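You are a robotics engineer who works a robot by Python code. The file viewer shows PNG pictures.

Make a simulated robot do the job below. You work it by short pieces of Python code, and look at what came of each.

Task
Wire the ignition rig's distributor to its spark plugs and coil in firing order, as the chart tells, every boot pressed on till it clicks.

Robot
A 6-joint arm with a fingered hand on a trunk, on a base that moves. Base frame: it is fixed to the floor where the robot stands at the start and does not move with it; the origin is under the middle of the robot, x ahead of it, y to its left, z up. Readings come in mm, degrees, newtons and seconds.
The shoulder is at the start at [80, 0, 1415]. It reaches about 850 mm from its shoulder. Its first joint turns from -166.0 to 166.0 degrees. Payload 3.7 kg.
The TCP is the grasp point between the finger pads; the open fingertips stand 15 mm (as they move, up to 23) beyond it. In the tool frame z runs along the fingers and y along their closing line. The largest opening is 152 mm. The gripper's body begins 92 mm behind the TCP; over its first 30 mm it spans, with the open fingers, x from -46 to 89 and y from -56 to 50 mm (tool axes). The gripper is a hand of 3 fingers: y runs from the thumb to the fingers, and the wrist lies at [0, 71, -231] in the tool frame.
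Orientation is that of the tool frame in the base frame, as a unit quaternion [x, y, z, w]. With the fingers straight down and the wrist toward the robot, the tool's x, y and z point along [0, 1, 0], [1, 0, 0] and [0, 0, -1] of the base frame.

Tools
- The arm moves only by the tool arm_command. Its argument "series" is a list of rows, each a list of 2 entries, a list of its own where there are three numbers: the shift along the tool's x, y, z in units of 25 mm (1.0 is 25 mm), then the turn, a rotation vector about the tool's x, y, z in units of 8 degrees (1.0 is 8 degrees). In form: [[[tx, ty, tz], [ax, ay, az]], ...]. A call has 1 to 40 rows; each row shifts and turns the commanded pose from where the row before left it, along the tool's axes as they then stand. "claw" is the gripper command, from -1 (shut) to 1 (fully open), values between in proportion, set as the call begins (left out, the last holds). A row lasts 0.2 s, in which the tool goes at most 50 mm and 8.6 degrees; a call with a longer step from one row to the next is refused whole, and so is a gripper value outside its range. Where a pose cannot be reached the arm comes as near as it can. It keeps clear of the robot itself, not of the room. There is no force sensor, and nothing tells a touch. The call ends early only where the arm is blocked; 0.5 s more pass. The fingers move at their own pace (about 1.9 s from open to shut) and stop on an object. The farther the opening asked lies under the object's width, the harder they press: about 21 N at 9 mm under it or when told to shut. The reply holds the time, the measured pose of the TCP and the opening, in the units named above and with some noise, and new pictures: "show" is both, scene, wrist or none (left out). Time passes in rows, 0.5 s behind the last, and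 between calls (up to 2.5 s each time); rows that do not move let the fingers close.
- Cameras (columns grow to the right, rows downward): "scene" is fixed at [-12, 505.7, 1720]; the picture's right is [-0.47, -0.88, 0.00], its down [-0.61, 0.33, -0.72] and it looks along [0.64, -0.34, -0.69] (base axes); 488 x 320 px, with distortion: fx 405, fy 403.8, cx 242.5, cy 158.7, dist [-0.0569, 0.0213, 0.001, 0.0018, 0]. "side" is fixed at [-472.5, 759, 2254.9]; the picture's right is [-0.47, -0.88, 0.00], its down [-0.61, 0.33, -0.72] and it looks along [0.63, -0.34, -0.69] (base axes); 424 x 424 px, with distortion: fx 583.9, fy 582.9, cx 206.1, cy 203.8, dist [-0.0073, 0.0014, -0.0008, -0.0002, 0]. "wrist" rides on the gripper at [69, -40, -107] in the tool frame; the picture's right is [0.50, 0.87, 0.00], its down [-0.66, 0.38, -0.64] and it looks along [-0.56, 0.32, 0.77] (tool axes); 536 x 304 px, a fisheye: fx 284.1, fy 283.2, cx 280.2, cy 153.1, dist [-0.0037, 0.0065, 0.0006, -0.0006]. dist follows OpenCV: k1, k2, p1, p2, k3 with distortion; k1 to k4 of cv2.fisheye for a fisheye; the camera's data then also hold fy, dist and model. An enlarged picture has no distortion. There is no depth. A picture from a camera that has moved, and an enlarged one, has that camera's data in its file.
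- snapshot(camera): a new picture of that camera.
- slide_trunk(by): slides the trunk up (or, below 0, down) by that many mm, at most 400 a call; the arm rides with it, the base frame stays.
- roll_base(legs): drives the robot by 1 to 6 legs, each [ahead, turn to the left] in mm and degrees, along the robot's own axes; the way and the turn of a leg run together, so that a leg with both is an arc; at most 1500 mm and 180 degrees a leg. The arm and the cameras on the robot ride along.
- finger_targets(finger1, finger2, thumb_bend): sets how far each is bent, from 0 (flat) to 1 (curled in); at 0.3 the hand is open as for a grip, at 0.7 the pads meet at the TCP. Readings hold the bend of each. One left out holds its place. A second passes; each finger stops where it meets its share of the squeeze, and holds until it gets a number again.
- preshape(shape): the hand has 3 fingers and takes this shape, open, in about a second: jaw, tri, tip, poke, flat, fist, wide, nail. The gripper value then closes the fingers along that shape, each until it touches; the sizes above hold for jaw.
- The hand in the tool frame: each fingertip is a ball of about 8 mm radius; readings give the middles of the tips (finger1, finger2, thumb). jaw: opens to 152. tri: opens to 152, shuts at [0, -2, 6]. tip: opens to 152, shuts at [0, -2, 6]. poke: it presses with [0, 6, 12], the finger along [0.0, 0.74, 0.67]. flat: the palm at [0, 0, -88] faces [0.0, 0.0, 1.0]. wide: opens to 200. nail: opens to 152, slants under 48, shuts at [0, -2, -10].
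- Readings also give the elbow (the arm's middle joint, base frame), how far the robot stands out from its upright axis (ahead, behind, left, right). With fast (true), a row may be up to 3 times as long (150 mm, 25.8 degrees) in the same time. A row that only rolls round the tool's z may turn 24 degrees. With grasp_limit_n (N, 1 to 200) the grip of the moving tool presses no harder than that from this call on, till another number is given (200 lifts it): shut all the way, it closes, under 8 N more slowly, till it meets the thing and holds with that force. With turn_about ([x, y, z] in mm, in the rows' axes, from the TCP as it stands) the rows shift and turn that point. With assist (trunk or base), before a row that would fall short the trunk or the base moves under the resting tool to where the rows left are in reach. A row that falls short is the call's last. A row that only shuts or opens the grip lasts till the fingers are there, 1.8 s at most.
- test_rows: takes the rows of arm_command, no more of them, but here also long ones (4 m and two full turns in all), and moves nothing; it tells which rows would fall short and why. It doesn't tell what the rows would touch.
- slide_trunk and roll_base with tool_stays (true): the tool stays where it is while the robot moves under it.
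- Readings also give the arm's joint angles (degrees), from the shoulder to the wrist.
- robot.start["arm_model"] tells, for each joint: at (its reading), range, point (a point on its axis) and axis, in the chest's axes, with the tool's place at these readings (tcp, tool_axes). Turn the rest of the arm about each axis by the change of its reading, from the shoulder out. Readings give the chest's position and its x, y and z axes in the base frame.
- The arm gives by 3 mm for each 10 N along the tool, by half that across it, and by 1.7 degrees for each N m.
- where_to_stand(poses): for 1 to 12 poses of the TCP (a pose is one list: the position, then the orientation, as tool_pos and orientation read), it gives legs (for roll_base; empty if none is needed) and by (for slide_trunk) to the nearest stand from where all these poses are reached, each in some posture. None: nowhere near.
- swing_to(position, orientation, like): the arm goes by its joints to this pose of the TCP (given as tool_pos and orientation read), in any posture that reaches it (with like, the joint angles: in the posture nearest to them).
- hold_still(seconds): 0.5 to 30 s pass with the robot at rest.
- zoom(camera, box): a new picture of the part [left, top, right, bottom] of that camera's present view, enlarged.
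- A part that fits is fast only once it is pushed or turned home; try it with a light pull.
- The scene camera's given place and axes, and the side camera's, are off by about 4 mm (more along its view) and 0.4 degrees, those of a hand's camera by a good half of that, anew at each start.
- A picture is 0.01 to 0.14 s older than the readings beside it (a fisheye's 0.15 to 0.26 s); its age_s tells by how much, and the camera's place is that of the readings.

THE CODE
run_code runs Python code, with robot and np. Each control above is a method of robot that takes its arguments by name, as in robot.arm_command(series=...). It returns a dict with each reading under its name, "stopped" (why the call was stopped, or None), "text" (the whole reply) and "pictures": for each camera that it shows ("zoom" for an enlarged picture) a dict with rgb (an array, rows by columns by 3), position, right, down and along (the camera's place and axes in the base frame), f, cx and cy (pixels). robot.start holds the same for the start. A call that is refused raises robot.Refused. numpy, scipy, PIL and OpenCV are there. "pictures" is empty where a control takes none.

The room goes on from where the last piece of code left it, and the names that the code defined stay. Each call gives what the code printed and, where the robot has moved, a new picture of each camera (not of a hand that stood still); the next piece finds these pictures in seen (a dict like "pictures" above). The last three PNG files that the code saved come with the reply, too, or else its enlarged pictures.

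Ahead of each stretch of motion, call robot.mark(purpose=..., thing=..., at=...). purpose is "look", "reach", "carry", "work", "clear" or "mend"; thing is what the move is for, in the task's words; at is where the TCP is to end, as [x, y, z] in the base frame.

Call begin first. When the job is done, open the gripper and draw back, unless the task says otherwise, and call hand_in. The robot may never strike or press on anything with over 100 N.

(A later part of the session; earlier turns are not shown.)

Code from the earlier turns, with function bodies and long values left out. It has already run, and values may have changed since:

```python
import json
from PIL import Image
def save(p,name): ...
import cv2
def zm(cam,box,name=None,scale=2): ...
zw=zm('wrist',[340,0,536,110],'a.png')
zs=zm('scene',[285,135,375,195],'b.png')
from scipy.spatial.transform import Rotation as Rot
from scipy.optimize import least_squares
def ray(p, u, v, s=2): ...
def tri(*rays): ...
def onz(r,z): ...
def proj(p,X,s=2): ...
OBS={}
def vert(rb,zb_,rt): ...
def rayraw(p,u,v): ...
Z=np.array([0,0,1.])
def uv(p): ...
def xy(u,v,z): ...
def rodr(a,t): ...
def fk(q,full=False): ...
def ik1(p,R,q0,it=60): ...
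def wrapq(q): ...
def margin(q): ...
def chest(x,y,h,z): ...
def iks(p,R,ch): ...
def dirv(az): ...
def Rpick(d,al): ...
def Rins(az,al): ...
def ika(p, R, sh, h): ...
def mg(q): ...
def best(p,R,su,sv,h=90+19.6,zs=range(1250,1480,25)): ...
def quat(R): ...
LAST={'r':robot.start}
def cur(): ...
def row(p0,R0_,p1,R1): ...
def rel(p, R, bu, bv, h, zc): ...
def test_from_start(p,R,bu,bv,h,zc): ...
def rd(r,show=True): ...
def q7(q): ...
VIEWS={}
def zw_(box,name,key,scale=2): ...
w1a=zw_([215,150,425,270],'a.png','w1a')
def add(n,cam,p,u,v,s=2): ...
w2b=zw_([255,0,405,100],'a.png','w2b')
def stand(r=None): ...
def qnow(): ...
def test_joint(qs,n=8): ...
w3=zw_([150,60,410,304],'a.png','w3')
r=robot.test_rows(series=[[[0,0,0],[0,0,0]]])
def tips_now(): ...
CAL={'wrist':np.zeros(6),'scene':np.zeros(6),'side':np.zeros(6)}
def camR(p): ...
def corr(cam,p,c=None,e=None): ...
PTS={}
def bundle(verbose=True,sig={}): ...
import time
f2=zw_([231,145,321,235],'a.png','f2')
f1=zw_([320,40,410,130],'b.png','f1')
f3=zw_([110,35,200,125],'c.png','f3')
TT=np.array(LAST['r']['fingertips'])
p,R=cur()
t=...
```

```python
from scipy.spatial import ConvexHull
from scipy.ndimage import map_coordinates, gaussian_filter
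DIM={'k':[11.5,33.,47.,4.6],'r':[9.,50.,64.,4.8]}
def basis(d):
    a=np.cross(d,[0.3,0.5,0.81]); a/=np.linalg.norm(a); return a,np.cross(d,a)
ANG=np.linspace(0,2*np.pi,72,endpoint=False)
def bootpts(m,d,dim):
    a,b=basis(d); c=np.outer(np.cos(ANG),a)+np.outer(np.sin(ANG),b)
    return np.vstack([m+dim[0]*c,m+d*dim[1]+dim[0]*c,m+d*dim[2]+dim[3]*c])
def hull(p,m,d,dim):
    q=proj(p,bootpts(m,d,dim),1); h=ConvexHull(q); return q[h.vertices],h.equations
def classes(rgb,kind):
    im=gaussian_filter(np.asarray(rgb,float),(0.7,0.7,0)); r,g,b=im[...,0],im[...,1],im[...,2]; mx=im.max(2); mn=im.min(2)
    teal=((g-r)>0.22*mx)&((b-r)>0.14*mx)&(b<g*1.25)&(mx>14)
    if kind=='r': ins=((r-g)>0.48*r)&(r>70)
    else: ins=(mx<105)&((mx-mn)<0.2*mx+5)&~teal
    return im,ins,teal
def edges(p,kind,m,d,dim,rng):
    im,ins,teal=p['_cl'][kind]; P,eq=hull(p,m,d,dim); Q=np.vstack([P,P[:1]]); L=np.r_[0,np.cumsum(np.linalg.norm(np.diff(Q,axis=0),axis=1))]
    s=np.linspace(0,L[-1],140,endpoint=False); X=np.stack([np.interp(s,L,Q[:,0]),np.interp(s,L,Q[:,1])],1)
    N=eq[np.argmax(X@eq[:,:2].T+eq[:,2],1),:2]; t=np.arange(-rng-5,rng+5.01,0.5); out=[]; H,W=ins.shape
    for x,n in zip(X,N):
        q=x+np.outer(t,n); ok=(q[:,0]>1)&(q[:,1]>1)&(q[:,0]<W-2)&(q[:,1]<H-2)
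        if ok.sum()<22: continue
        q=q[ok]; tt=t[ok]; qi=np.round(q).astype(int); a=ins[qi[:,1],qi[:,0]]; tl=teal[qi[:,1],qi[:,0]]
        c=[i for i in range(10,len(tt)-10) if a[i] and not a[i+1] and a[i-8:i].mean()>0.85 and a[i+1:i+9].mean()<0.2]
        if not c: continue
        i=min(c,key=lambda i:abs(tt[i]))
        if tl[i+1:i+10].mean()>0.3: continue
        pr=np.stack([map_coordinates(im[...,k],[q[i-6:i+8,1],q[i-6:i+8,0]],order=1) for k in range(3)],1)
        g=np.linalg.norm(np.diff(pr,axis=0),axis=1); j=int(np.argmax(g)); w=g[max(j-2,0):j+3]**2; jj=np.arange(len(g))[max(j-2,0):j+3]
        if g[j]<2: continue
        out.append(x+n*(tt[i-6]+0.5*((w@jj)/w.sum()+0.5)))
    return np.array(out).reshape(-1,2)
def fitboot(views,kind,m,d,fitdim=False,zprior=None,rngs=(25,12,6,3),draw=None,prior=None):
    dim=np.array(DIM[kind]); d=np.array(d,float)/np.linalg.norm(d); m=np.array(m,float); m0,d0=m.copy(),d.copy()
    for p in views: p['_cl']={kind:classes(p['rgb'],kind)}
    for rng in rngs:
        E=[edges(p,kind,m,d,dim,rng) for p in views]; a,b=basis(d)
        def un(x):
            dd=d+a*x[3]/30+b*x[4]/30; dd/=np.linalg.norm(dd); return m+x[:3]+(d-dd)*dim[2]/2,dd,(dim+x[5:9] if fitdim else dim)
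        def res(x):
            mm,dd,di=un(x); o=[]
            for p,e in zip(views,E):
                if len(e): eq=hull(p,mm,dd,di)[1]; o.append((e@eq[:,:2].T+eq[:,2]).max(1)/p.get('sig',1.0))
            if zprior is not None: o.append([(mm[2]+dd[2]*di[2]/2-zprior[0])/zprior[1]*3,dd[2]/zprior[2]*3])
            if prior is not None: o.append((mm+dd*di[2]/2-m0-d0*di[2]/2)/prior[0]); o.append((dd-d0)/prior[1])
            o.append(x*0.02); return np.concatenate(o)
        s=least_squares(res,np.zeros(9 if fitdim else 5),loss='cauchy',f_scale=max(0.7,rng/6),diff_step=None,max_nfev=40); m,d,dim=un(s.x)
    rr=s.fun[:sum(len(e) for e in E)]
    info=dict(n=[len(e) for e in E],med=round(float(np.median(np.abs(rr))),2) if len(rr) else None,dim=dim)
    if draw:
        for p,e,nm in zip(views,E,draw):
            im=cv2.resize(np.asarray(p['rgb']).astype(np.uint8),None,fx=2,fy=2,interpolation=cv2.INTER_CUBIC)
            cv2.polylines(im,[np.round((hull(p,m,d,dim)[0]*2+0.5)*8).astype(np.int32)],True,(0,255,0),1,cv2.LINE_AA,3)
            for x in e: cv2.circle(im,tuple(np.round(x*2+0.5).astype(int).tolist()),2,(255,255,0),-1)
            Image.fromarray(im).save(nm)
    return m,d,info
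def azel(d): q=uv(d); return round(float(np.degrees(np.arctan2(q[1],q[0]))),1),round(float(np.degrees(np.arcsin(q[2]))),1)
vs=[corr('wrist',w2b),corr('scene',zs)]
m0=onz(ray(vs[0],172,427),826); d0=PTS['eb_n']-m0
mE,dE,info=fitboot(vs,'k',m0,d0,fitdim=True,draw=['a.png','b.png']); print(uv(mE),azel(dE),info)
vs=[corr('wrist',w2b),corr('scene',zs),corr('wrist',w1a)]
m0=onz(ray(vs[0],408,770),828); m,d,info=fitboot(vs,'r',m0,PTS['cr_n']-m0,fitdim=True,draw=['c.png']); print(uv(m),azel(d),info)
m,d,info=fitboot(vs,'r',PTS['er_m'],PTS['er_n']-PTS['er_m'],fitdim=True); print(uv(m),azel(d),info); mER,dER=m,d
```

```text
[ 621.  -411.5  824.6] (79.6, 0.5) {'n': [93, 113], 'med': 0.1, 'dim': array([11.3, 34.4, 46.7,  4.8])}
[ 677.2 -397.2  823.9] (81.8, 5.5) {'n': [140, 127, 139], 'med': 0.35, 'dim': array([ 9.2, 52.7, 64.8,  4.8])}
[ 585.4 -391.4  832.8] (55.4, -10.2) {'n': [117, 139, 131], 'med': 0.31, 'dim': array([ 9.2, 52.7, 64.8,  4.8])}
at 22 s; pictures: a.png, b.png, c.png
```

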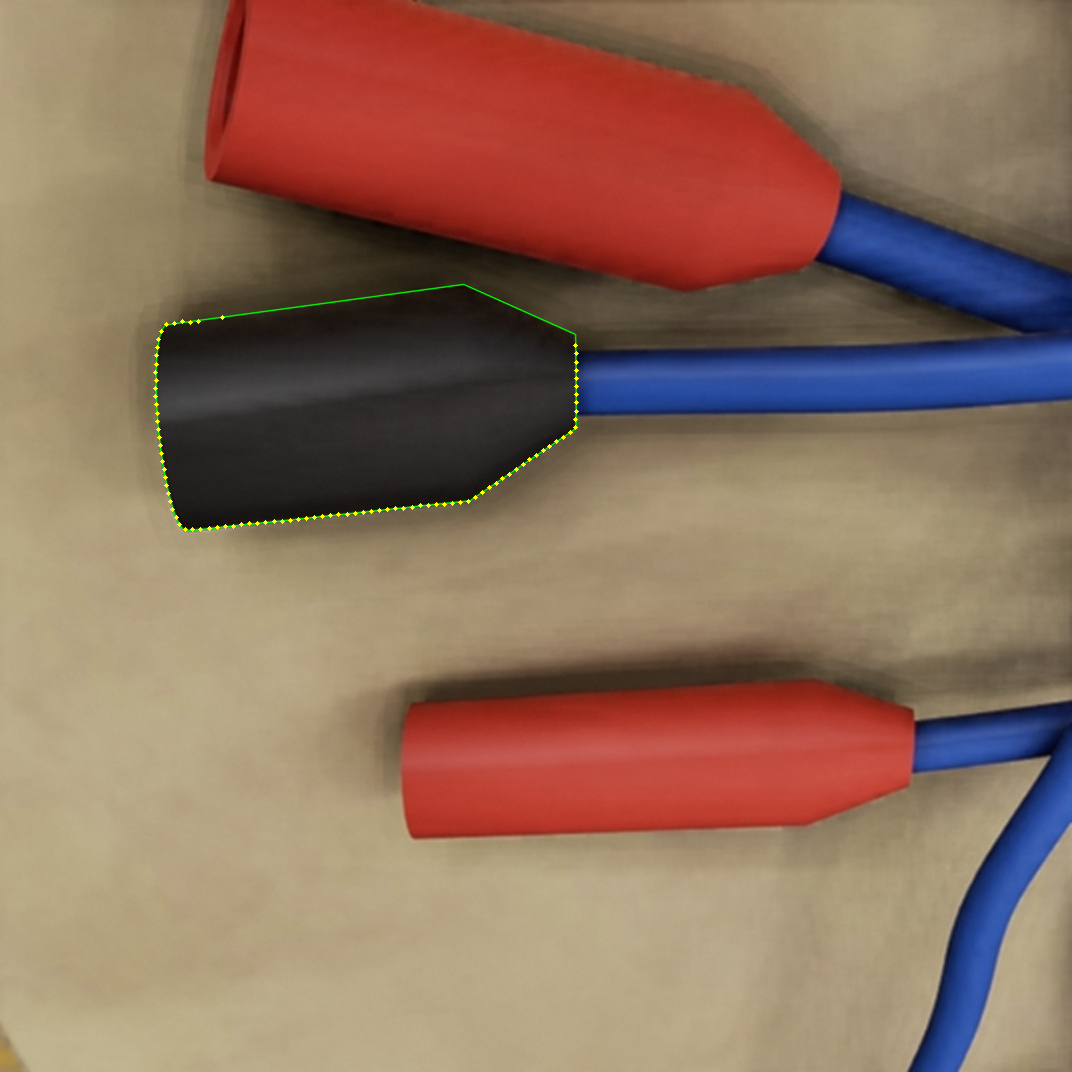

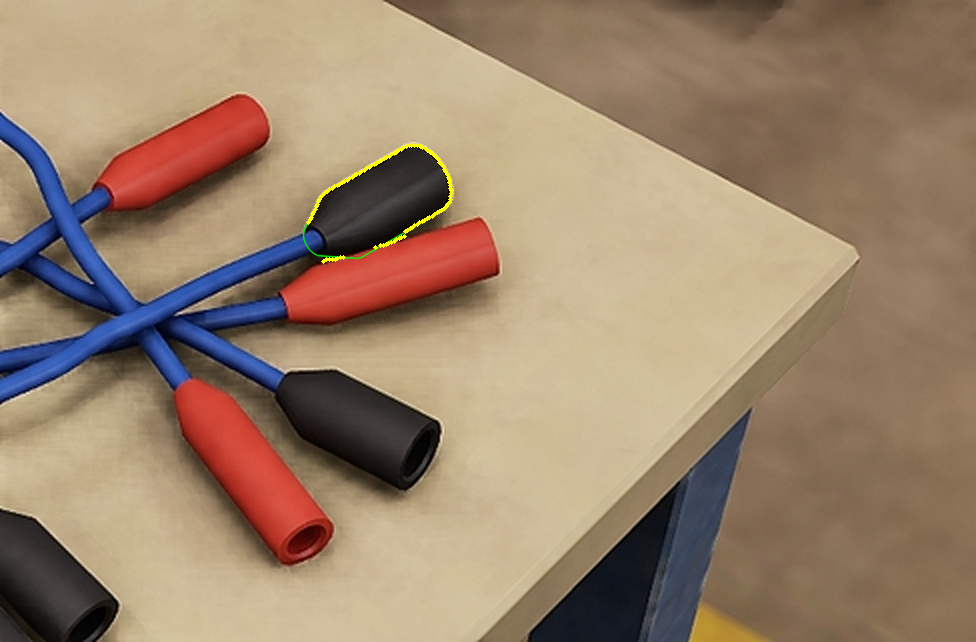

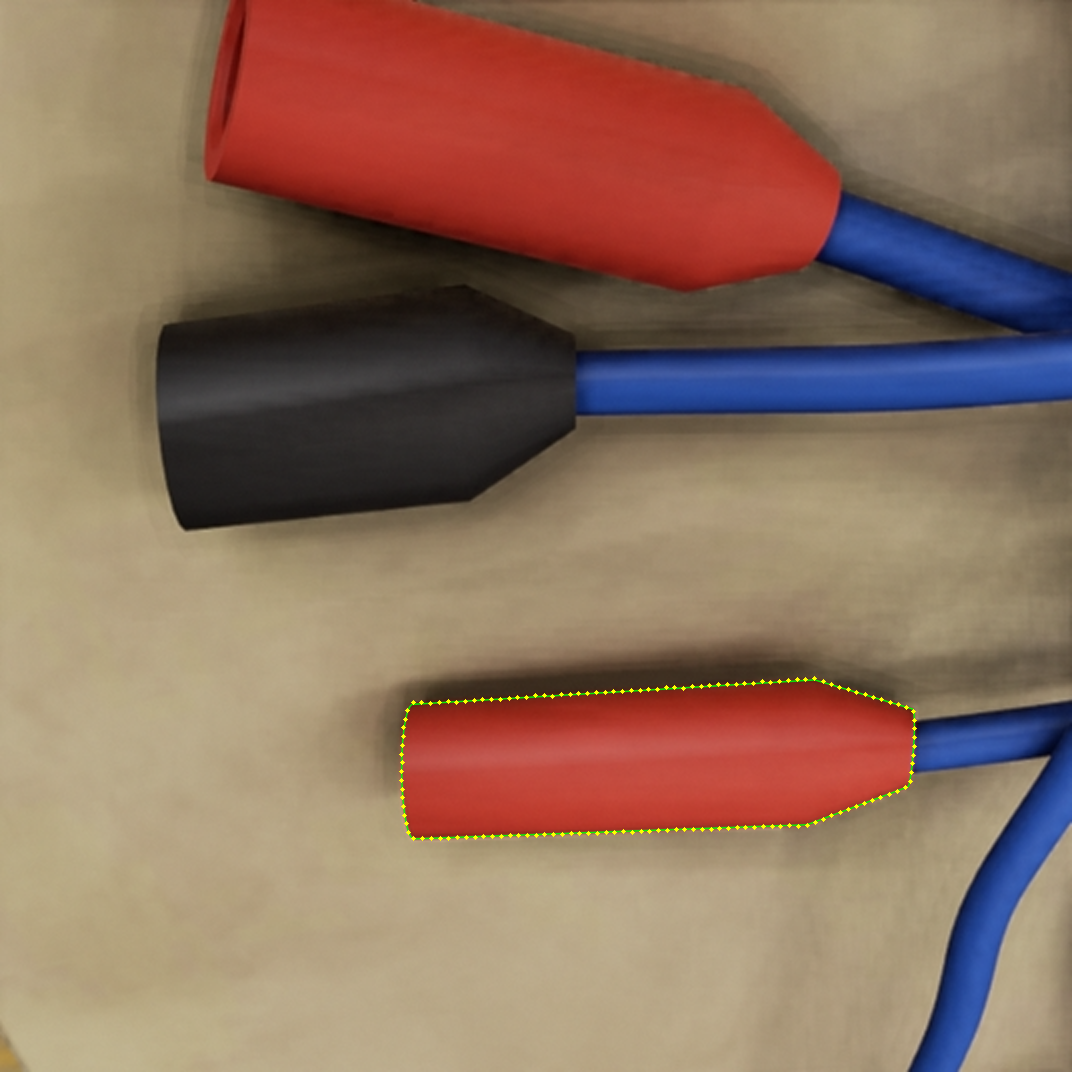

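```python
DIM={'k':[11.25,34.3,46.5,4.75],'r':[9.15,52.6,64.6,4.75]}
from scipy.spatial.transform import Slerp
CMD={}
def plan(wps,start=None,step=35,ang=7,smooth=True):
    p0,R0_=start or cur(); P=[p0]+[np.array(w[0],float) for w in wps]; Rs=[R0_]+[w[1] for w in wps]
    st=[w[2] if len(w)>2 else step for w in wps]
    T=[0]
    for i in range(len(wps)):
        T.append(T[-1]+max(np.linalg.norm(P[i+1]-P[i])/st[i],np.degrees(Rot.from_matrix(Rs[i].T@Rs[i+1]).magnitude())/ang,1e-3))
    n=int(np.ceil(T[-1]-1e-6)); ts=np.linspace(0,T[-1],n+1); P=np.array(P)
    X=np.stack([np.interp(ts,T,P[:,k]) for k in range(3)],1); Q=Slerp(T,Rot.from_matrix(np.array(Rs)))(ts).as_matrix()
    if smooth and n>3:
        X[1:-1]=0.25*X[:-2]+0.5*X[1:-1]+0.25*X[2:]
    return list(zip(X,Q))
def jpath(path,sh=None,h=None,q0=None):
    if sh is None: sh,h=stand()
    q=qnow() if q0 is None else q0; out=[]
    for p,R in path:
        s=ika(p,R,sh,h)
        if not s: out.append(np.full(6,np.nan)); continue
        q=min([q+wrapq(x-q) for x in s],key=lambda x:np.abs(x-q).sum()); out.append(q)
    return np.array(out)
def rows_of(path): return [row(*path[i],*path[i+1]) for i in range(len(path)-1)]
def check(path,**k):
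    J=jpath(path,**k); 
    print('rows',len(path)-1,'nan',int(np.isnan(J[:,0]).sum()),'min',np.nanmin(J,0).round(),'max',np.nanmax(J,0).round(),'end',J[-1].round(),'maxstep',np.nanmax(np.abs(np.diff(J,axis=0))).round())
    return J
def go(wps,claw=None,start=None,dry=False,force=False,hold=0,**k):
    path=plan(wps,start,**k); J=check(path); rows=rows_of(path)+[[[0,0,0],[0,0,0]]]*hold
    if len(rows)<=40:
        t=robot.test_rows(series=rows)['text'].split('\n')[0]
        if 'every row' not in t:
            print('TEST:',t)
            if not force: return None
    if dry: return path
    for i in range(0,len(rows),40):
        kw={} if claw is None or i else {'claw':claw}
        r=robot.arm_command(series=rows[i:i+40],**kw); LAST['r']=r
        if r['stopped']: break
    rd(r); CMD['p'],CMD['R']=path[-1]; p,R=cur()
    print('   err uv',uv(p-CMD['p']).round(2).tolist(),'rot(tool)',np.degrees(Rot.from_matrix(CMD['R'].T@R).as_rotvec()).round(2).tolist())
    return r
def grasp_pose(m,d,s,al,g=(0,-14,8.5),up=1.5,roll=0):
    # boot axis point at s from the mouth (raised by up) goes to g in the tool frame
    h=d.copy(); h[2]=0; h/=np.linalg.norm(h); el=np.degrees(np.arcsin(d[2]))
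    R=rodr(h,np.radians(roll))@Rpick(h,al-el); return m+d*s+Z*up-R@np.array(g,float),R
pg,Rg=grasp_pose(mE,dE,18,20); print(uv(pg),ika(pg,Rg,*stand())[:1])
for dz in (30,45,60): print(ika(pg+Z*dz,Rg,*stand())[:1])
robot.mark(purpose='reach',thing='black boot of the first lead',at=pg.tolist())
go([(pg+Z*42,Rg)],dry=True);
```

```text
[ 638.5 -393.6  834.3] [array([ 116.1,   35.8,   38.3,  -32.6, -103.7,  -19.6])]
[array([ 116.1,   32.6,   51. ,  -34.3, -111.7,  -25.2])]
[array([ 116.1,   31.8,   55.8,  -35.3, -115. ,  -27.7])]
[array([ 116.1,   31.3,   60. ,  -36.4, -118. ,  -30.1])]
rows 7 nan 0 min [ 116.   18.   55.  -45. -114.  -90.] max [ 123.   32.   94.  -35. -100.  -27.] end [ 116.   32.   55.  -35. -114.  -27.] maxstep 10.0
at 22 s; pictures: scene, wrist, side
```

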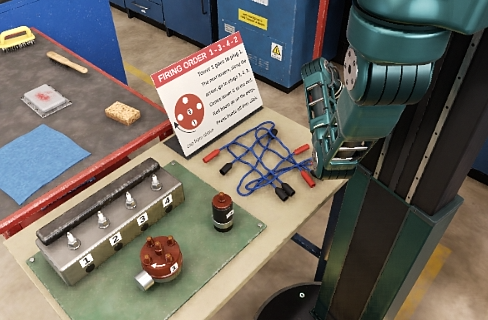

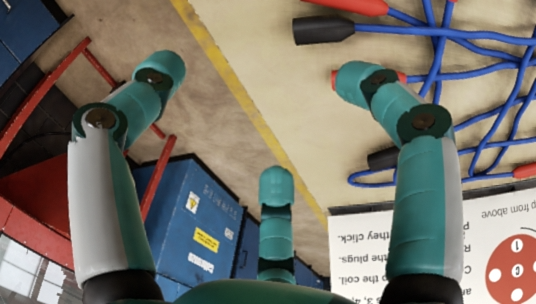

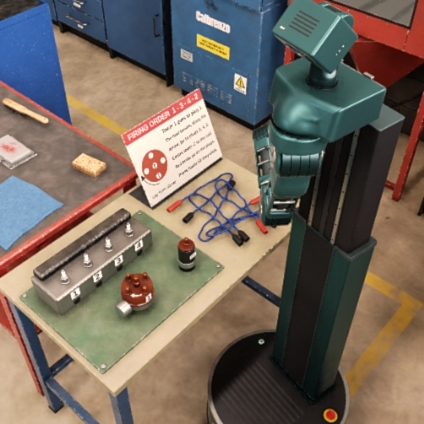

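```python
go([(pg+Z*36,Rg)])
w4=zw_([190,20,400,230],'a.png','w4')
w4b=zw_([215,90,345,220],'b.png','w4b')
```

```text
rows 7 nan 0 min [ 116.   18.   53.  -45. -113.  -90.] max [ 123.   32.   94.  -35. -100.  -26.] end [ 116.   32.   53.  -35. -113.  -26.] maxstep 10.0
t 23.9 stop None pos [732.9, -156.5, 870.4] uv [ 637.9 -393.3  870.4] q [116.0, 32.0, 0.0, 53.8, -34.5, -113.4, -26.3] bend [0.67, 0.67, 0.52] tips [[12.9, 7.4, 6.2], [-13.2, 7.1, 5.7], [-0.6, -43.3, 6.0]] w 36.8 chest [355.4, -0.9, 1413.4] base [356.3, -3.6, 97.8]
   err uv [-0.56, 0.27, 0.14] rot(tool) [-0.12, 0.16, 0.24]
at 24 s; pictures: scene, wrist, side, a.png, b.png
```

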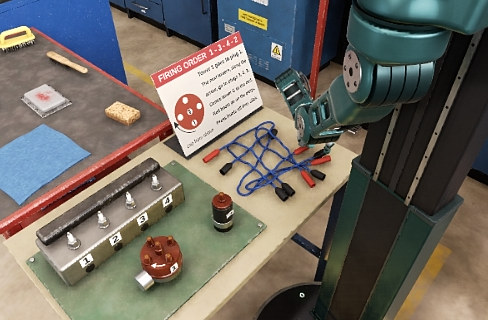

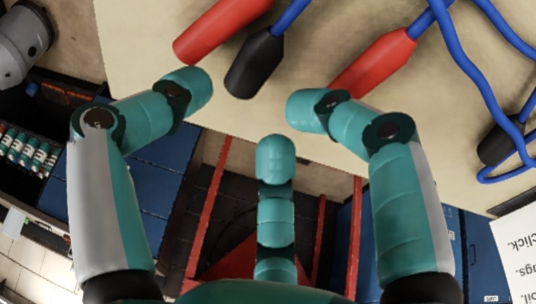

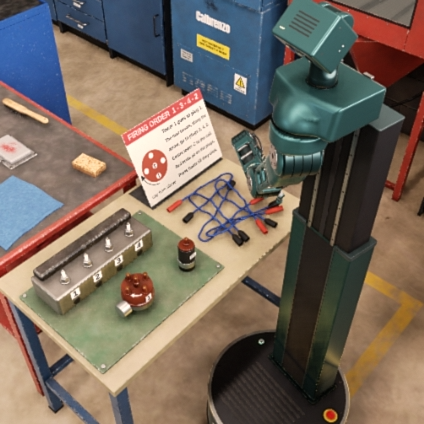

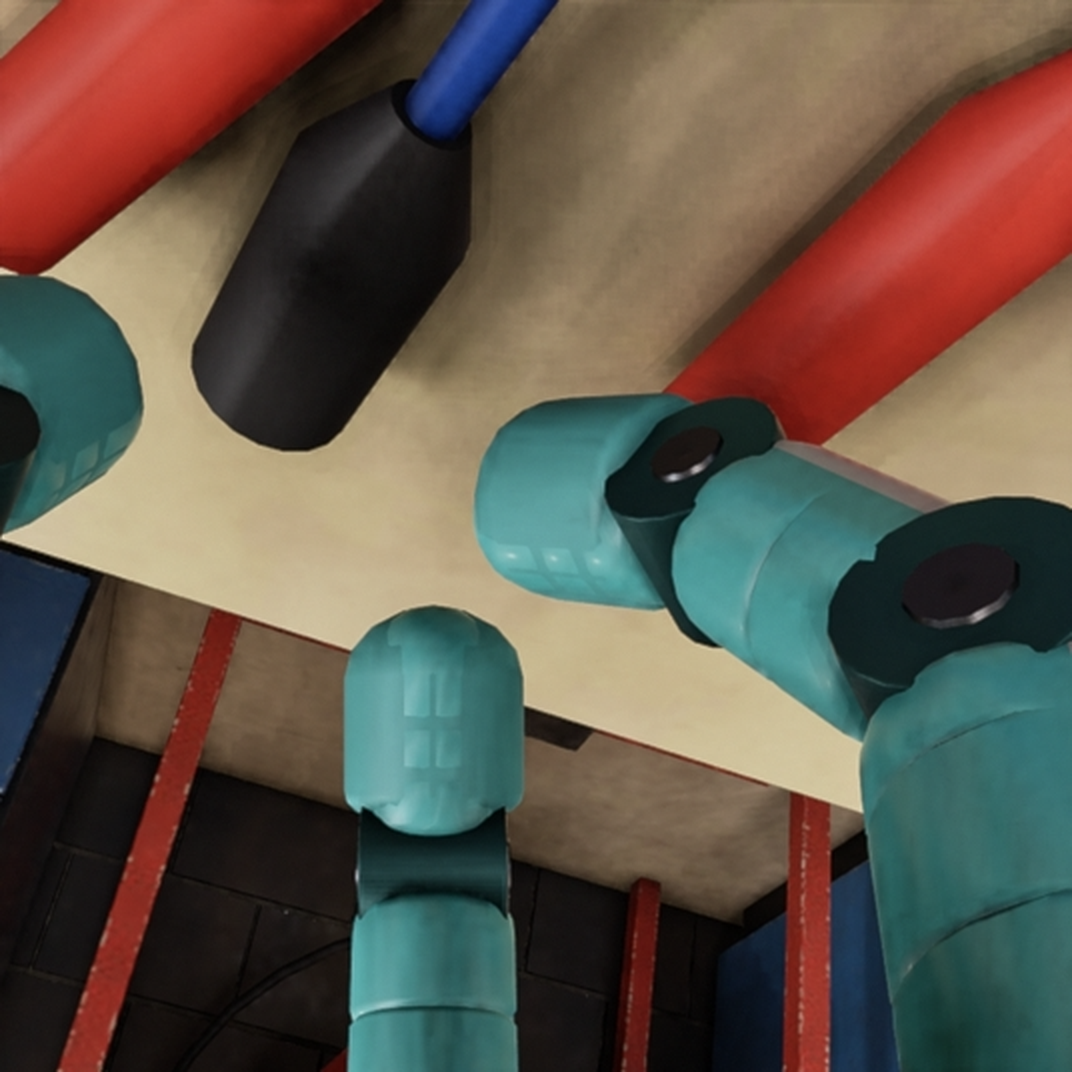

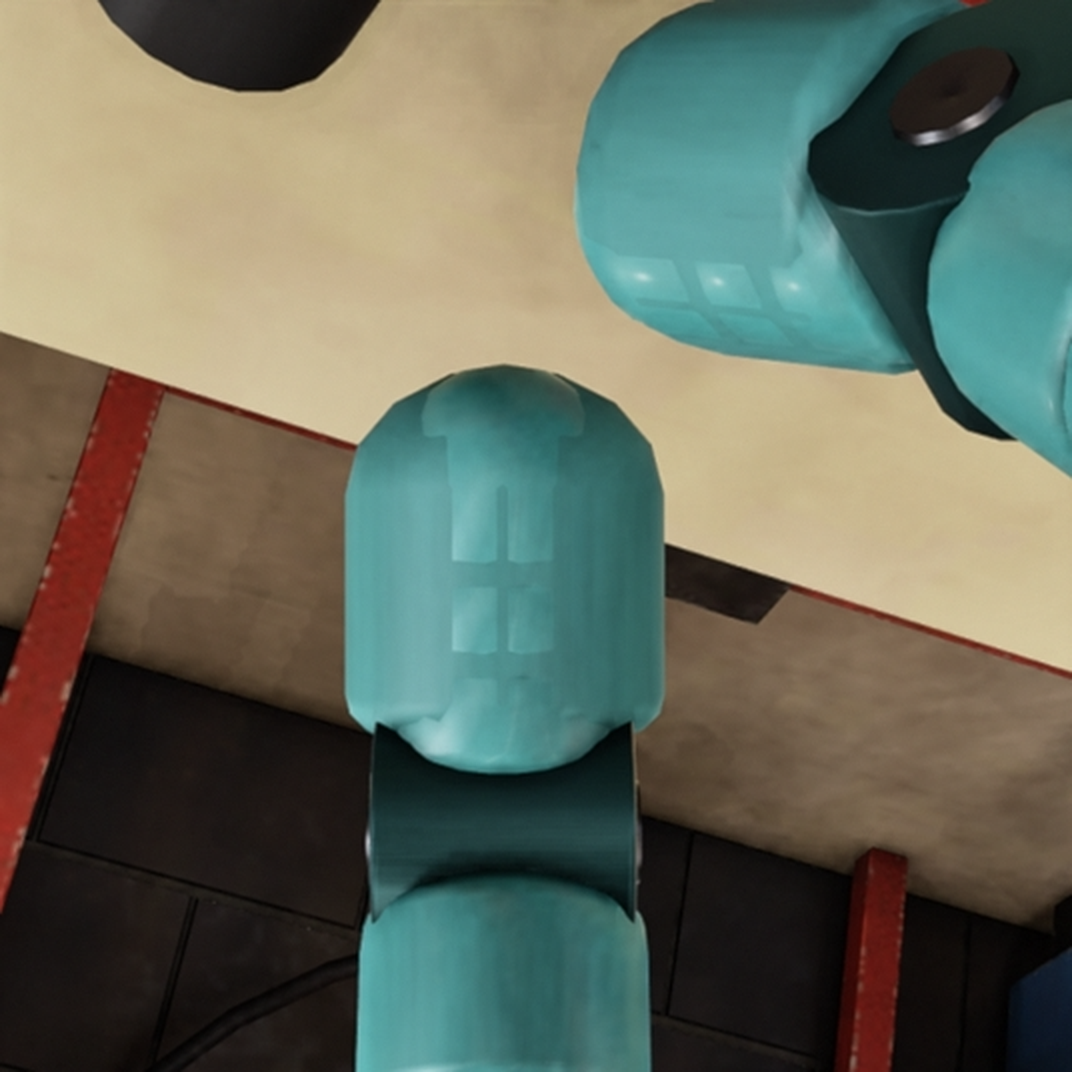

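```python
TT=np.array([[12.95,7.4,6],[-12.95,7.4,6],[0,-43.3,6]]); p,R=cur()
def dist(r,X): o,d=r; return np.linalg.norm((X-o)-d*((X-o)@d))
TIPOBS=[(w4b,504,364,1),(w4b,460,374,1),(w4b,548,374,1),(w4b,575,205,0),(w4b,585,250,0),(w4,143,402,2),(w4,138,430,2)]
for z,u,v,i in TIPOBS: print(i,round(dist(ray(corr('wrist',z),u,v),p+R@TT[i]),2))
w4c=zw_([160,0,310,110],'c.png','w4c')
m,d,info=fitboot([corr('wrist',w4c)],'k',mE,dE,draw=['a.png']); print(uv(m),azel(d),info,uv(mE))
m,d,info=fitboot([corr('wrist',w4c),corr('wrist',w2b)],'k',mE,dE,fitdim=True); print(uv(m),azel(d),info)
def overlay(z,name,circles=[],lines=[]):
    im=cv2.resize(np.asarray(z['rgb']).astype(np.uint8),None,fx=2,fy=2,interpolation=cv2.INTER_CUBIC)
    for X,rad in circles:
        n=X-z['position']; n/=np.linalg.norm(n); a,b=basis(n); q=proj(z,X+rad*(np.outer(np.cos(ANG),a)+np.outer(np.sin(ANG),b)))
        cv2.polylines(im,[np.round(q*8).astype(np.int32)],True,(255,255,0),1,cv2.LINE_AA,3)
    for L in lines: cv2.polylines(im,[np.round(proj(z,np.array(L))*8).astype(np.int32)],False,(0,255,0),1,cv2.LINE_AA,3)
    Image.fromarray(im).save(name)
overlay(corr('wrist',w4),'b.png',[(p+R@t,8) for t in TT]+[(pg+Rg@t,8) for t in TT])
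```

```text
1 9.17
1 8.17
1 9.8
0 5.96
0 5.94
2 11.43
2 11.3
[ 616.3 -412.9  827.3] (79.4, 0.2) {'n': [120], 'med': 0.13, 'dim': array([11.2, 34.3, 46.5,  4.8])} [ 621.  -411.5  824.6]
[ 616.5 -408.6  831. ] (79.8, 3.4) {'n': [118, 56], 'med': 0.26, 'dim': array([10.8, 34.3, 44.4,  5.6])}
at 24 s; pictures: c.png, a.png, b.png
```

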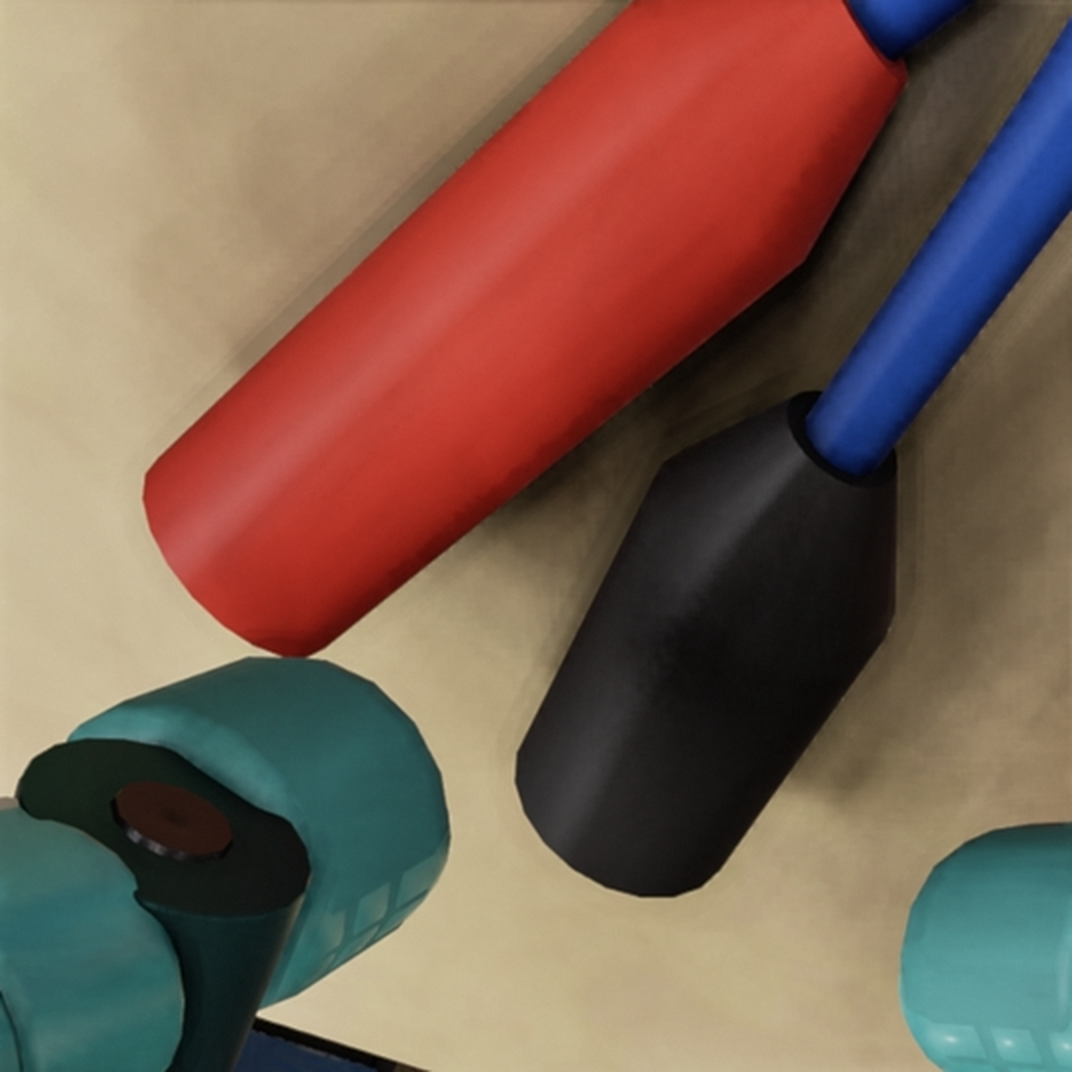

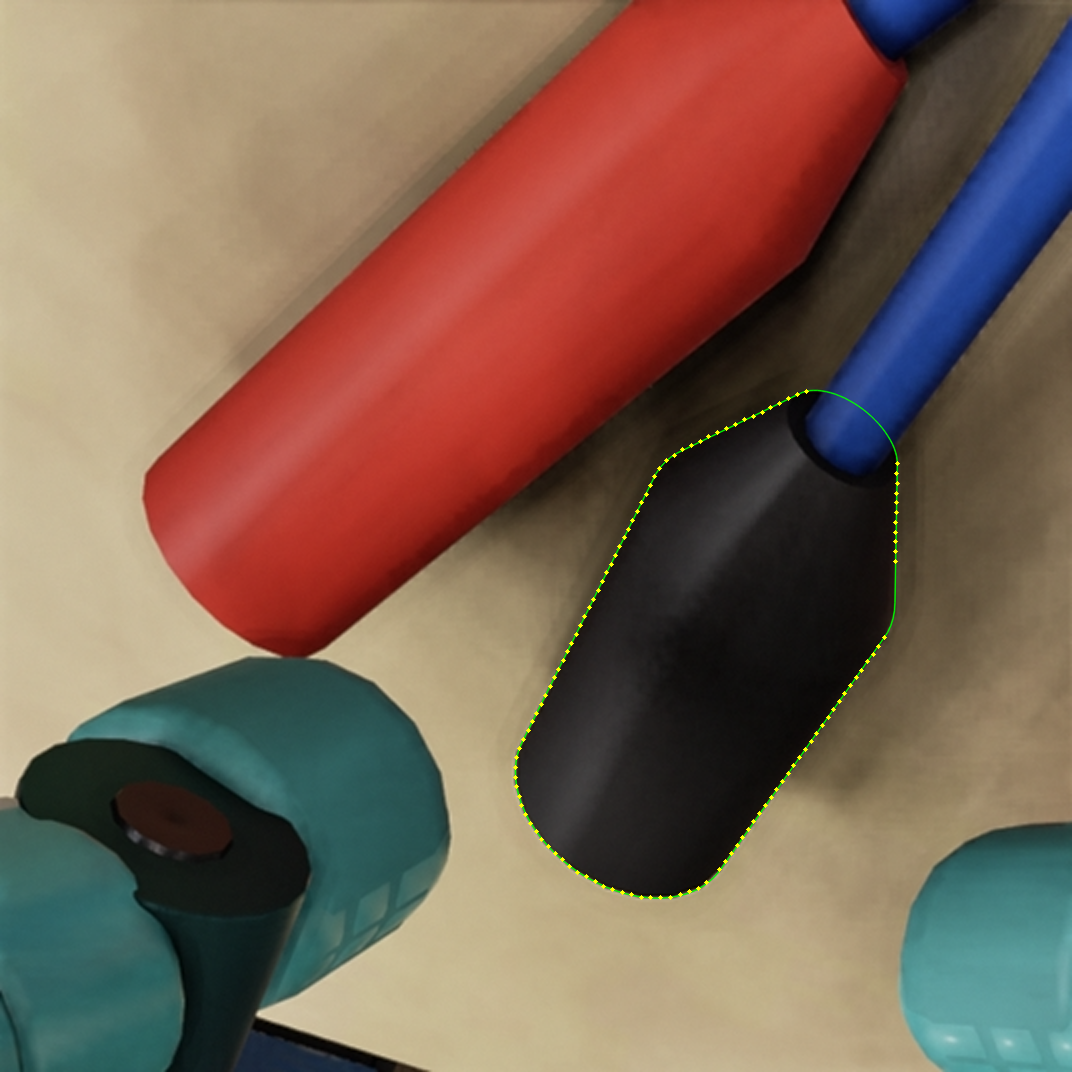

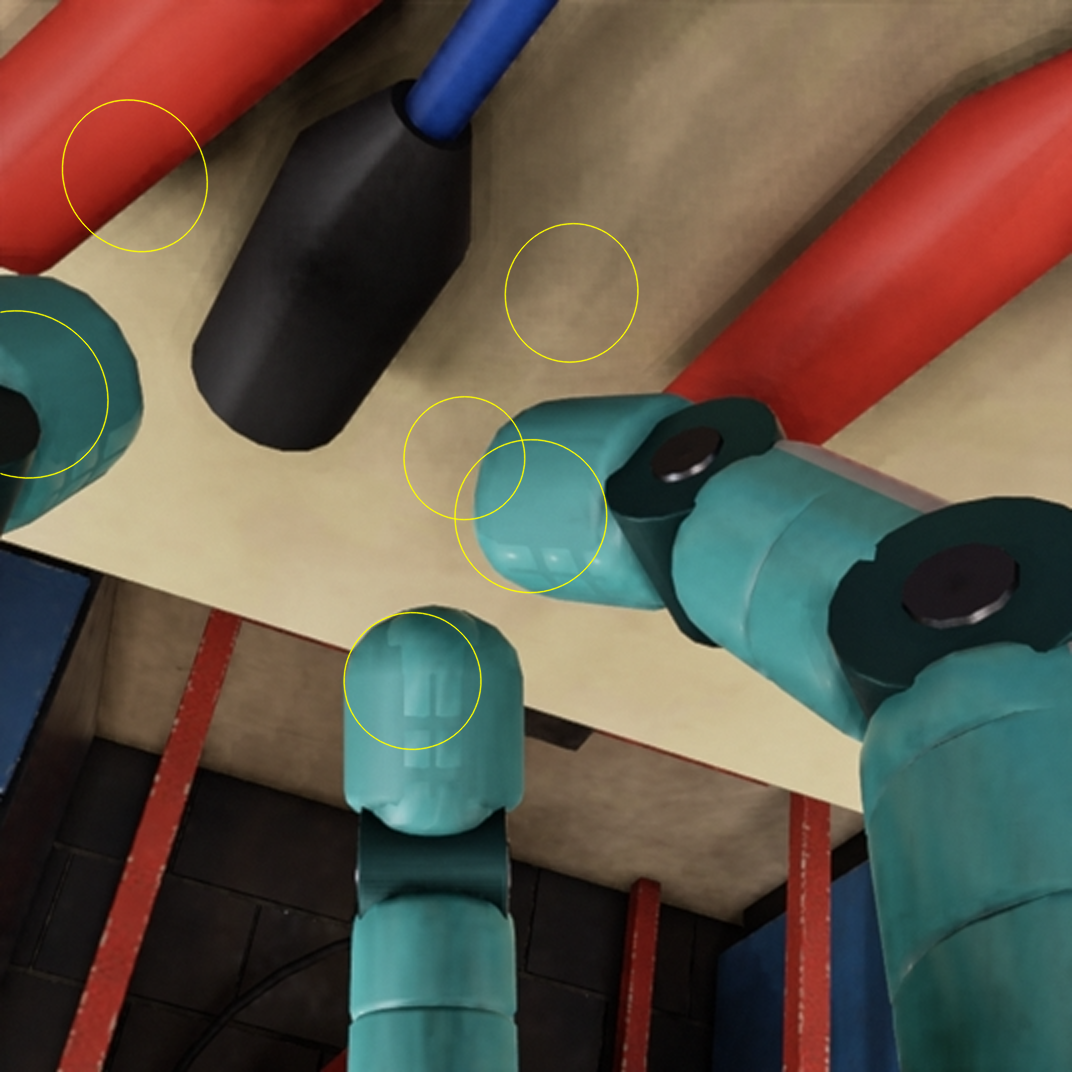

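```python
for k,z in [('zw',zw)]+list(VIEWS.items()):
    p_,R_=z['tcp']; print(k,(R_.T@(z['position']-p_)).round(2).tolist(),(R_.T@z['right']).round(4).tolist(),(R_.T@z['along']).round(4).tolist())
print(seen['wrist']['position'],w4['position'])
p,R=cur()
overlay(w4,'b.png',[(p+R@t,8) for t in TT])
print(proj(corr('wrist',w4b),p+R@TT[1]),proj(w4b,p+R@TT[1]))
```

```text
zw [69.55, -40.0, -107.01] [0.4997, 0.8662, -0.0018] [-0.5564, 0.3224, 0.7658]
w1a [67.12, -39.06, -106.68] [0.4986, 0.8669, -0.0018] [-0.5576, 0.3222, 0.765]
w1b [67.12, -39.06, -106.68] [0.4986, 0.8669, -0.0018] [-0.5576, 0.3222, 0.765]
w2 [68.4, -38.24, -107.09] [0.5, 0.866, 0.001] [-0.5575, 0.321, 0.7657]
w2b [68.4, -38.24, -107.09] [0.5, 0.866, 0.001] [-0.5575, 0.321, 0.7657]
w3 [68.47, -40.13, -106.29] [0.4986, 0.8668, 0.0006] [-0.5589, 0.321, 0.7647]
f2 [68.47, -40.13, -106.29] [0.4986, 0.8668, 0.0006] [-0.5589, 0.321, 0.7647]
f1 [68.47, -40.13, -106.29] [0.4986, 0.8668, 0.0006] [-0.5589, 0.321, 0.7647]
f3 [68.47, -40.13, -106.29] [0.4986, 0.8668, 0.0006] [-0.5589, 0.321, 0.7647]
w4 [69.74, -38.72, -107.78] [0.5001, 0.8659, -0.0007] [-0.5572, 0.3225, 0.7653]
w4b [69.74, -38.72, -107.78] [0.5001, 0.8659, -0.0007] [-0.5572, 0.3225, 0.7653]
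w4c [69.74, -38.72, -107.78] [0.5001, 0.8659, -0.0007] [-0.5572, 0.3225, 0.7653]
[678.5 -62.3 948.8] [678.5 -62.3 948.8]
[465.7 498.2] [515.  507.8]
at 24 s; pictures: b.png
```

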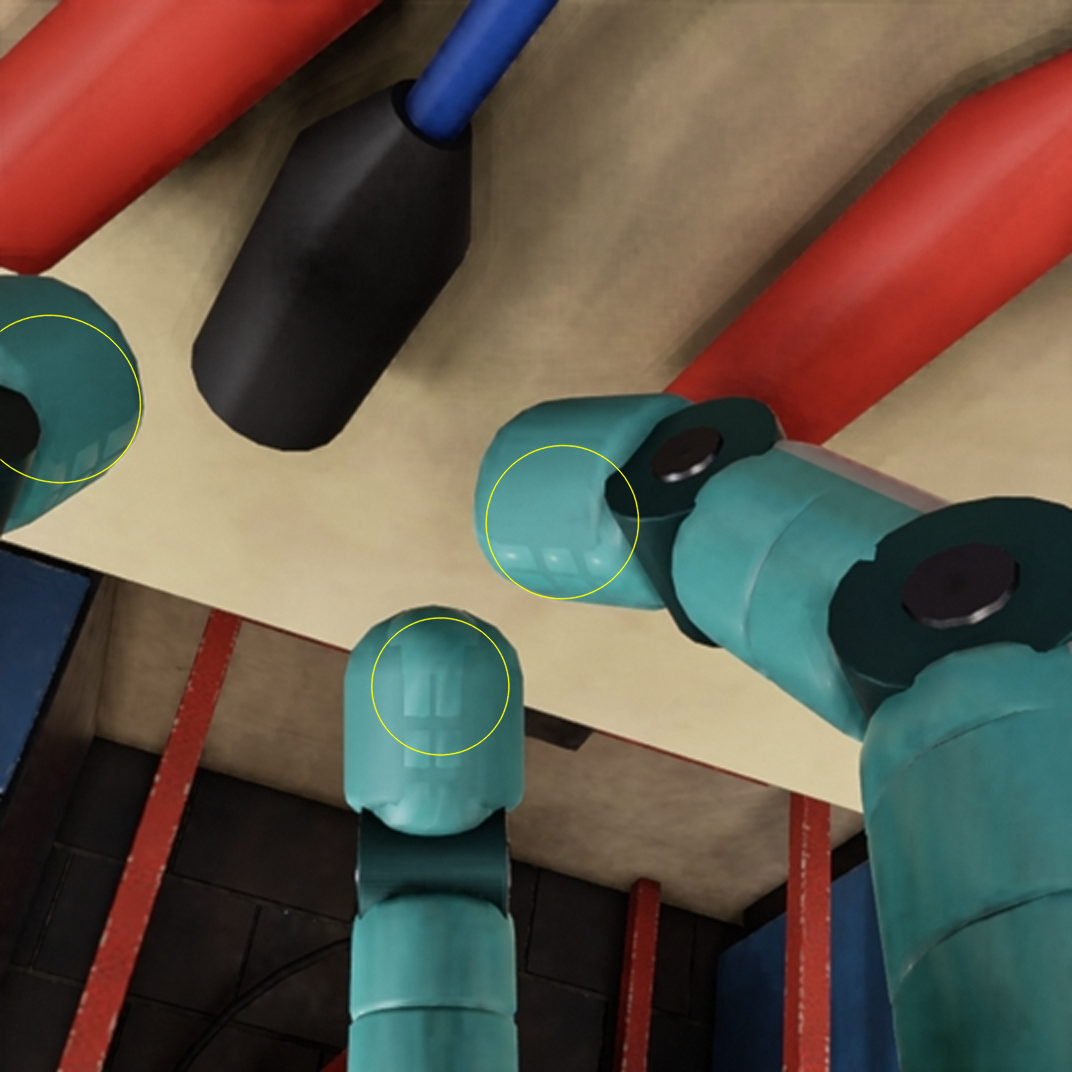

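```python
MT=camR({'right':np.array([0.5,0.866,0]),'along':np.array([-0.5573,0.3218,0.7655]),'down':np.cross([-0.5573,0.3218,0.7655],[0.5,0.866,0])}); CT=np.array([69.3,-40,-107.])
MODE={'w':0.0}   # weight of the picture's own camera position
def toolR(p): return camR(p)@MT.T
def corr(cam,p,c=None,e=None):
    c=CAL[cam] if c is None else c
    if e is not None: c=c+e
    M=camR(p); M2=M@Rot.from_rotvec(np.radians(c[3:])).as_matrix(); pos=np.array(p['position'],float)
    if cam=='wrist': pos=MODE['w']*pos+(1-MODE['w'])*(p['tcp'][0]+M@MT.T@CT)
    o=dict(p); o['position']=pos+M@c[:3]; o['right'],o['down'],o['along']=M2.T; return o
def intool(p,c=None):
    c=CAL['wrist'] if c is None else c
    o=dict(p); o['position']=CT+MT@c[:3]; o['right'],o['down'],o['along']=(MT@Rot.from_rotvec(np.radians(c[3:])).as_matrix()).T; return o
def tipres(c):
    o=[(dist(ray(intool(z,c),u,v),TT[i])-8.4)/0.6 for z,u,v,i in [(w4b,504,364,1),(w4b,575,205,0),(w4,143,402,2)]]
    z=intool(w4b,c); o.append((proj(z,TT[1])[0]-504.5)/14/0.25); return np.array(o)
def bundle(verbose=True,sig={'corner':1.5,'boltNR':.8,'boltFR':.8},pn=0.35):
    names=[n for n,o in OBS.items() if len({tuple(np.round(x[1]['position']/15)) for x in o})>1]
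    vk=sorted({tuple(x[1]['position']) for n in names for x in OBS[n] if x[0]=='wrist'}); cams=['wrist','scene','side']
    X0=[PTS[n] if n in PTS else tri(*[ray(p,u,v,s) for c,p,u,v,s in OBS[n]])[0] for n in names]
    rows=[]
    for k,n in enumerate(names):
        for c,p,u,v,s in OBS[n]:
            M=camR(p); dl=np.array([((u+.5)/s-.5-p['cx'])/p['f'],((v+.5)/s-.5-p['cy'])/p['f'],1]); dl/=np.linalg.norm(dl)
            rows.append((k,cams.index(c),vk.index(tuple(p['position'])) if c=='wrist' else len(vk),corr(c,p,np.zeros(6))['position'],M,dl,sig.get(n,0.7 if '_' in n else 0.15),1.2/(p['f']*s)))
    K,Ci,Vi,O,M,DL,SG,SA=[np.array(x) for x in zip(*rows)]
    def res(x,det=False):
        cal=x[:18].reshape(3,6); E=x[18:18+6*len(vk)].reshape(-1,6); X=x[18+6*len(vk):].reshape(-1,3)
        c=cal[Ci]+np.vstack([E,np.zeros(6)])[Vi]
        o=O+np.einsum('nij,nj->ni',M,c[:,:3]); d=np.einsum('nij,nj->ni',M,Rot.from_rotvec(np.radians(c[:,3:])).apply(DL))
        w=X[K]-o; L=(w*d).sum(1); e=w-d*L[:,None]
        if det: return np.linalg.norm(e,axis=1)
        return np.concatenate([cal[0]/np.array([2,2,3,.25,.25,.25]),(cal[1:]/np.array([4,4,7,.4,.4,.4])).ravel(),(E/np.array([pn,pn,pn,.08,.08,.08])).ravel(),tipres(cal[0]),(e/np.hypot(SG,L*SA)[:,None]).ravel()])
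    x0=np.r_[np.concatenate([CAL[c] for c in cams]),np.zeros(6*len(vk)),np.ravel(X0)]
    s=least_squares(res,x0,loss='soft_l1',f_scale=2,x_scale='jac',max_nfev=40)
    for i,c in enumerate(cams): CAL[c]=s.x[6*i:6*i+6]
    sd=np.sqrt(np.diag(np.linalg.inv(s.jac.T@s.jac))); D=res(s.x,True)
    for k,(n,Xn,e) in enumerate(zip(names,s.x[18+6*len(vk):].reshape(-1,3),sd[18+6*len(vk):].reshape(-1,3))):
        PTS[n]=Xn
        if verbose is True or (verbose and n in verbose): print(n,'uv',uv(Xn),'sd',e,D[K==k])
    print('cost',round(s.cost,1),{c:CAL[c].round(2).tolist() for c in cams},'sd wrist',sd[:6].round(2).tolist(),'tips',tipres(CAL['wrist']))
    return s.x[18:18+6*len(vk)].reshape(-1,6)
add('eb_n','wrist',w4c,843,438)
for w in (1,0.5,0):
    MODE['w']=w; E=bundle(['eb_n','corner','coil']); 
    for z in (w2b,w4c):
        m,d,info=fitboot([corr('wrist',z)],'k',mE,dE); print('  ',uv(m),azel(d),info['n'],info['med'])
```

```text
coil uv [654.7  21.6 958.4] sd [1.4 1.3 1.6] [0.2 0.2 0.3]
corner uv [ 506.8 -482.1  818.5] sd [2.2 1.5 2.6] [0.5 0.4 0.2]
eb_n uv [ 624.5 -364.8  832. ] sd [0.9 0.7 1.3] [0.  1.1 0.8 0.5 0.6]
cost 15.1 {'wrist': [2.06, 1.64, -3.13, -0.11, 0.05, 0.17], 'scene': [-1.96, -1.34, -3.53, 0.23, -0.08, 0.16], 'side': [1.03, 1.38, -0.41, 0.15, 0.11, 0.07]} sd wrist [0.44, 0.71, 1.23, 0.13, 0.14, 0.13] tips [ 0.1 -0.   0.1 -0.2]
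   [ 619.2 -411.6  827.9] (79.6, 0.8) [92] 0.08
   [ 615.2 -411.5  830. ] (79.4, 0.1) [120] 0.15
coil uv [654.2  21.7 957.8] sd [1.4 1.3 1.6] [0.2 0.2 0.4]
corner uv [ 506.3 -482.5  818.1] sd [2.2 1.5 2.6] [0.4 0.4 0.1]
eb_n uv [ 623.9 -365.   831.7] sd [0.9 0.7 1.3] [0.1 1.3 0.8 0.5 0.7]
cost 13.9 {'wrist': [2.22, 1.6, -2.88, -0.11, -0.03, 0.15], 'scene': [-2.1, -0.79, -4.1, 0.23, -0.06, 0.13], 'side': [1.08, 1.58, -0.93, 0.14, 0.12, 0.04]} sd wrist [0.44, 0.71, 1.23, 0.13, 0.14, 0.13] tips [ 0.1  0.   0.2 -0.1]
   [ 618.4 -412.   827.6] (79.6, 0.7) [92] 0.08
   [ 614.4 -411.9  829.6] (79.3, 0.1) [119] 0.13
coil uv [653.8  21.7 957.2] sd [1.4 1.3 1.6] [0.2 0.2 0.5]
corner uv [ 505.7 -482.8  817.7] sd [2.2 1.5 2.6] [0.3 0.4 0.1]
eb_n uv [ 623.3 -365.3  831.3] sd [0.9 0.7 1.3] [0.1 1.4 0.7 0.6 0.8]
cost 13.9 {'wrist': [2.37, 1.57, -2.62, -0.1, -0.1, 0.12], 'scene': [-2.23, -0.24, -4.69, 0.23, -0.04, 0.11], 'side': [1.13, 1.79, -1.46, 0.12, 0.12, 0.02]} sd wrist [0.44, 0.71, 1.22, 0.13, 0.14, 0.13] tips [0.2 0.1 0.2 0. ]
   [ 617.5 -412.4  827.4] (79.5, 0.5) [92] 0.08
   [ 613.7 -412.3  829.1] (79.3, 0.1) [121] 0.14
at 24 s; pictures: none, as the robot has not moved
```

```python
zs2=zm('scene',[285,135,375,195],'b.png')
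for z in (zs,zs2):
    m,d,info=fitboot([corr('scene',z)],'k',mE,dE,zprior=(828,0.1,0.01)); print(uv(m),azel(d),info['n'],info['med'])
    m,d,info=fitboot([corr('scene',z)],'r',mER,dER,zprior=(830,0.1,1)); print(uv(m),azel(d),info['n'],info['med'])
for z in (zw,w1a,w2b,w4c):
    m,d,info=fitboot([corr('wrist',z)],'r',mER,dER); print(uv(m),uv(m+64.6*d),azel(d),info['n'],info['med'])
p,R=cur(); overlay(corr('scene',zs2),'a.png',[(p+R@t,8) for t in TT])
```

```text
[ 617.3 -412.   828. ] (79.9, -0.0) [112] 0.11
[ 585.  -395.1  830.9] (62.4, -1.7) [140] 0.5
[ 617.3 -412.1  828. ] (79.7, 0.0) [91] 0.13
[ 585.2 -395.3  830.7] (63.1, -1.2) [140] 0.44
[ 586.1 -392.7  828.6] [ 621.  -339.   819.6] (57.0, -8.0) [140] 0.21
[ 585.9 -394.4  833.6] [ 618.6 -339.7  823.5] (59.1, -9.0) [130] 0.45
[ 581.7 -391.7  837.4] [ 618.3 -340.1  824. ] (54.6, -12.0) [117] 0.18
[ 578.9 -391.8  836.7] [ 614.9 -338.9  827.7] (55.8, -8.1) [114] 0.19
at 24 s; pictures: b.png, a.png
```

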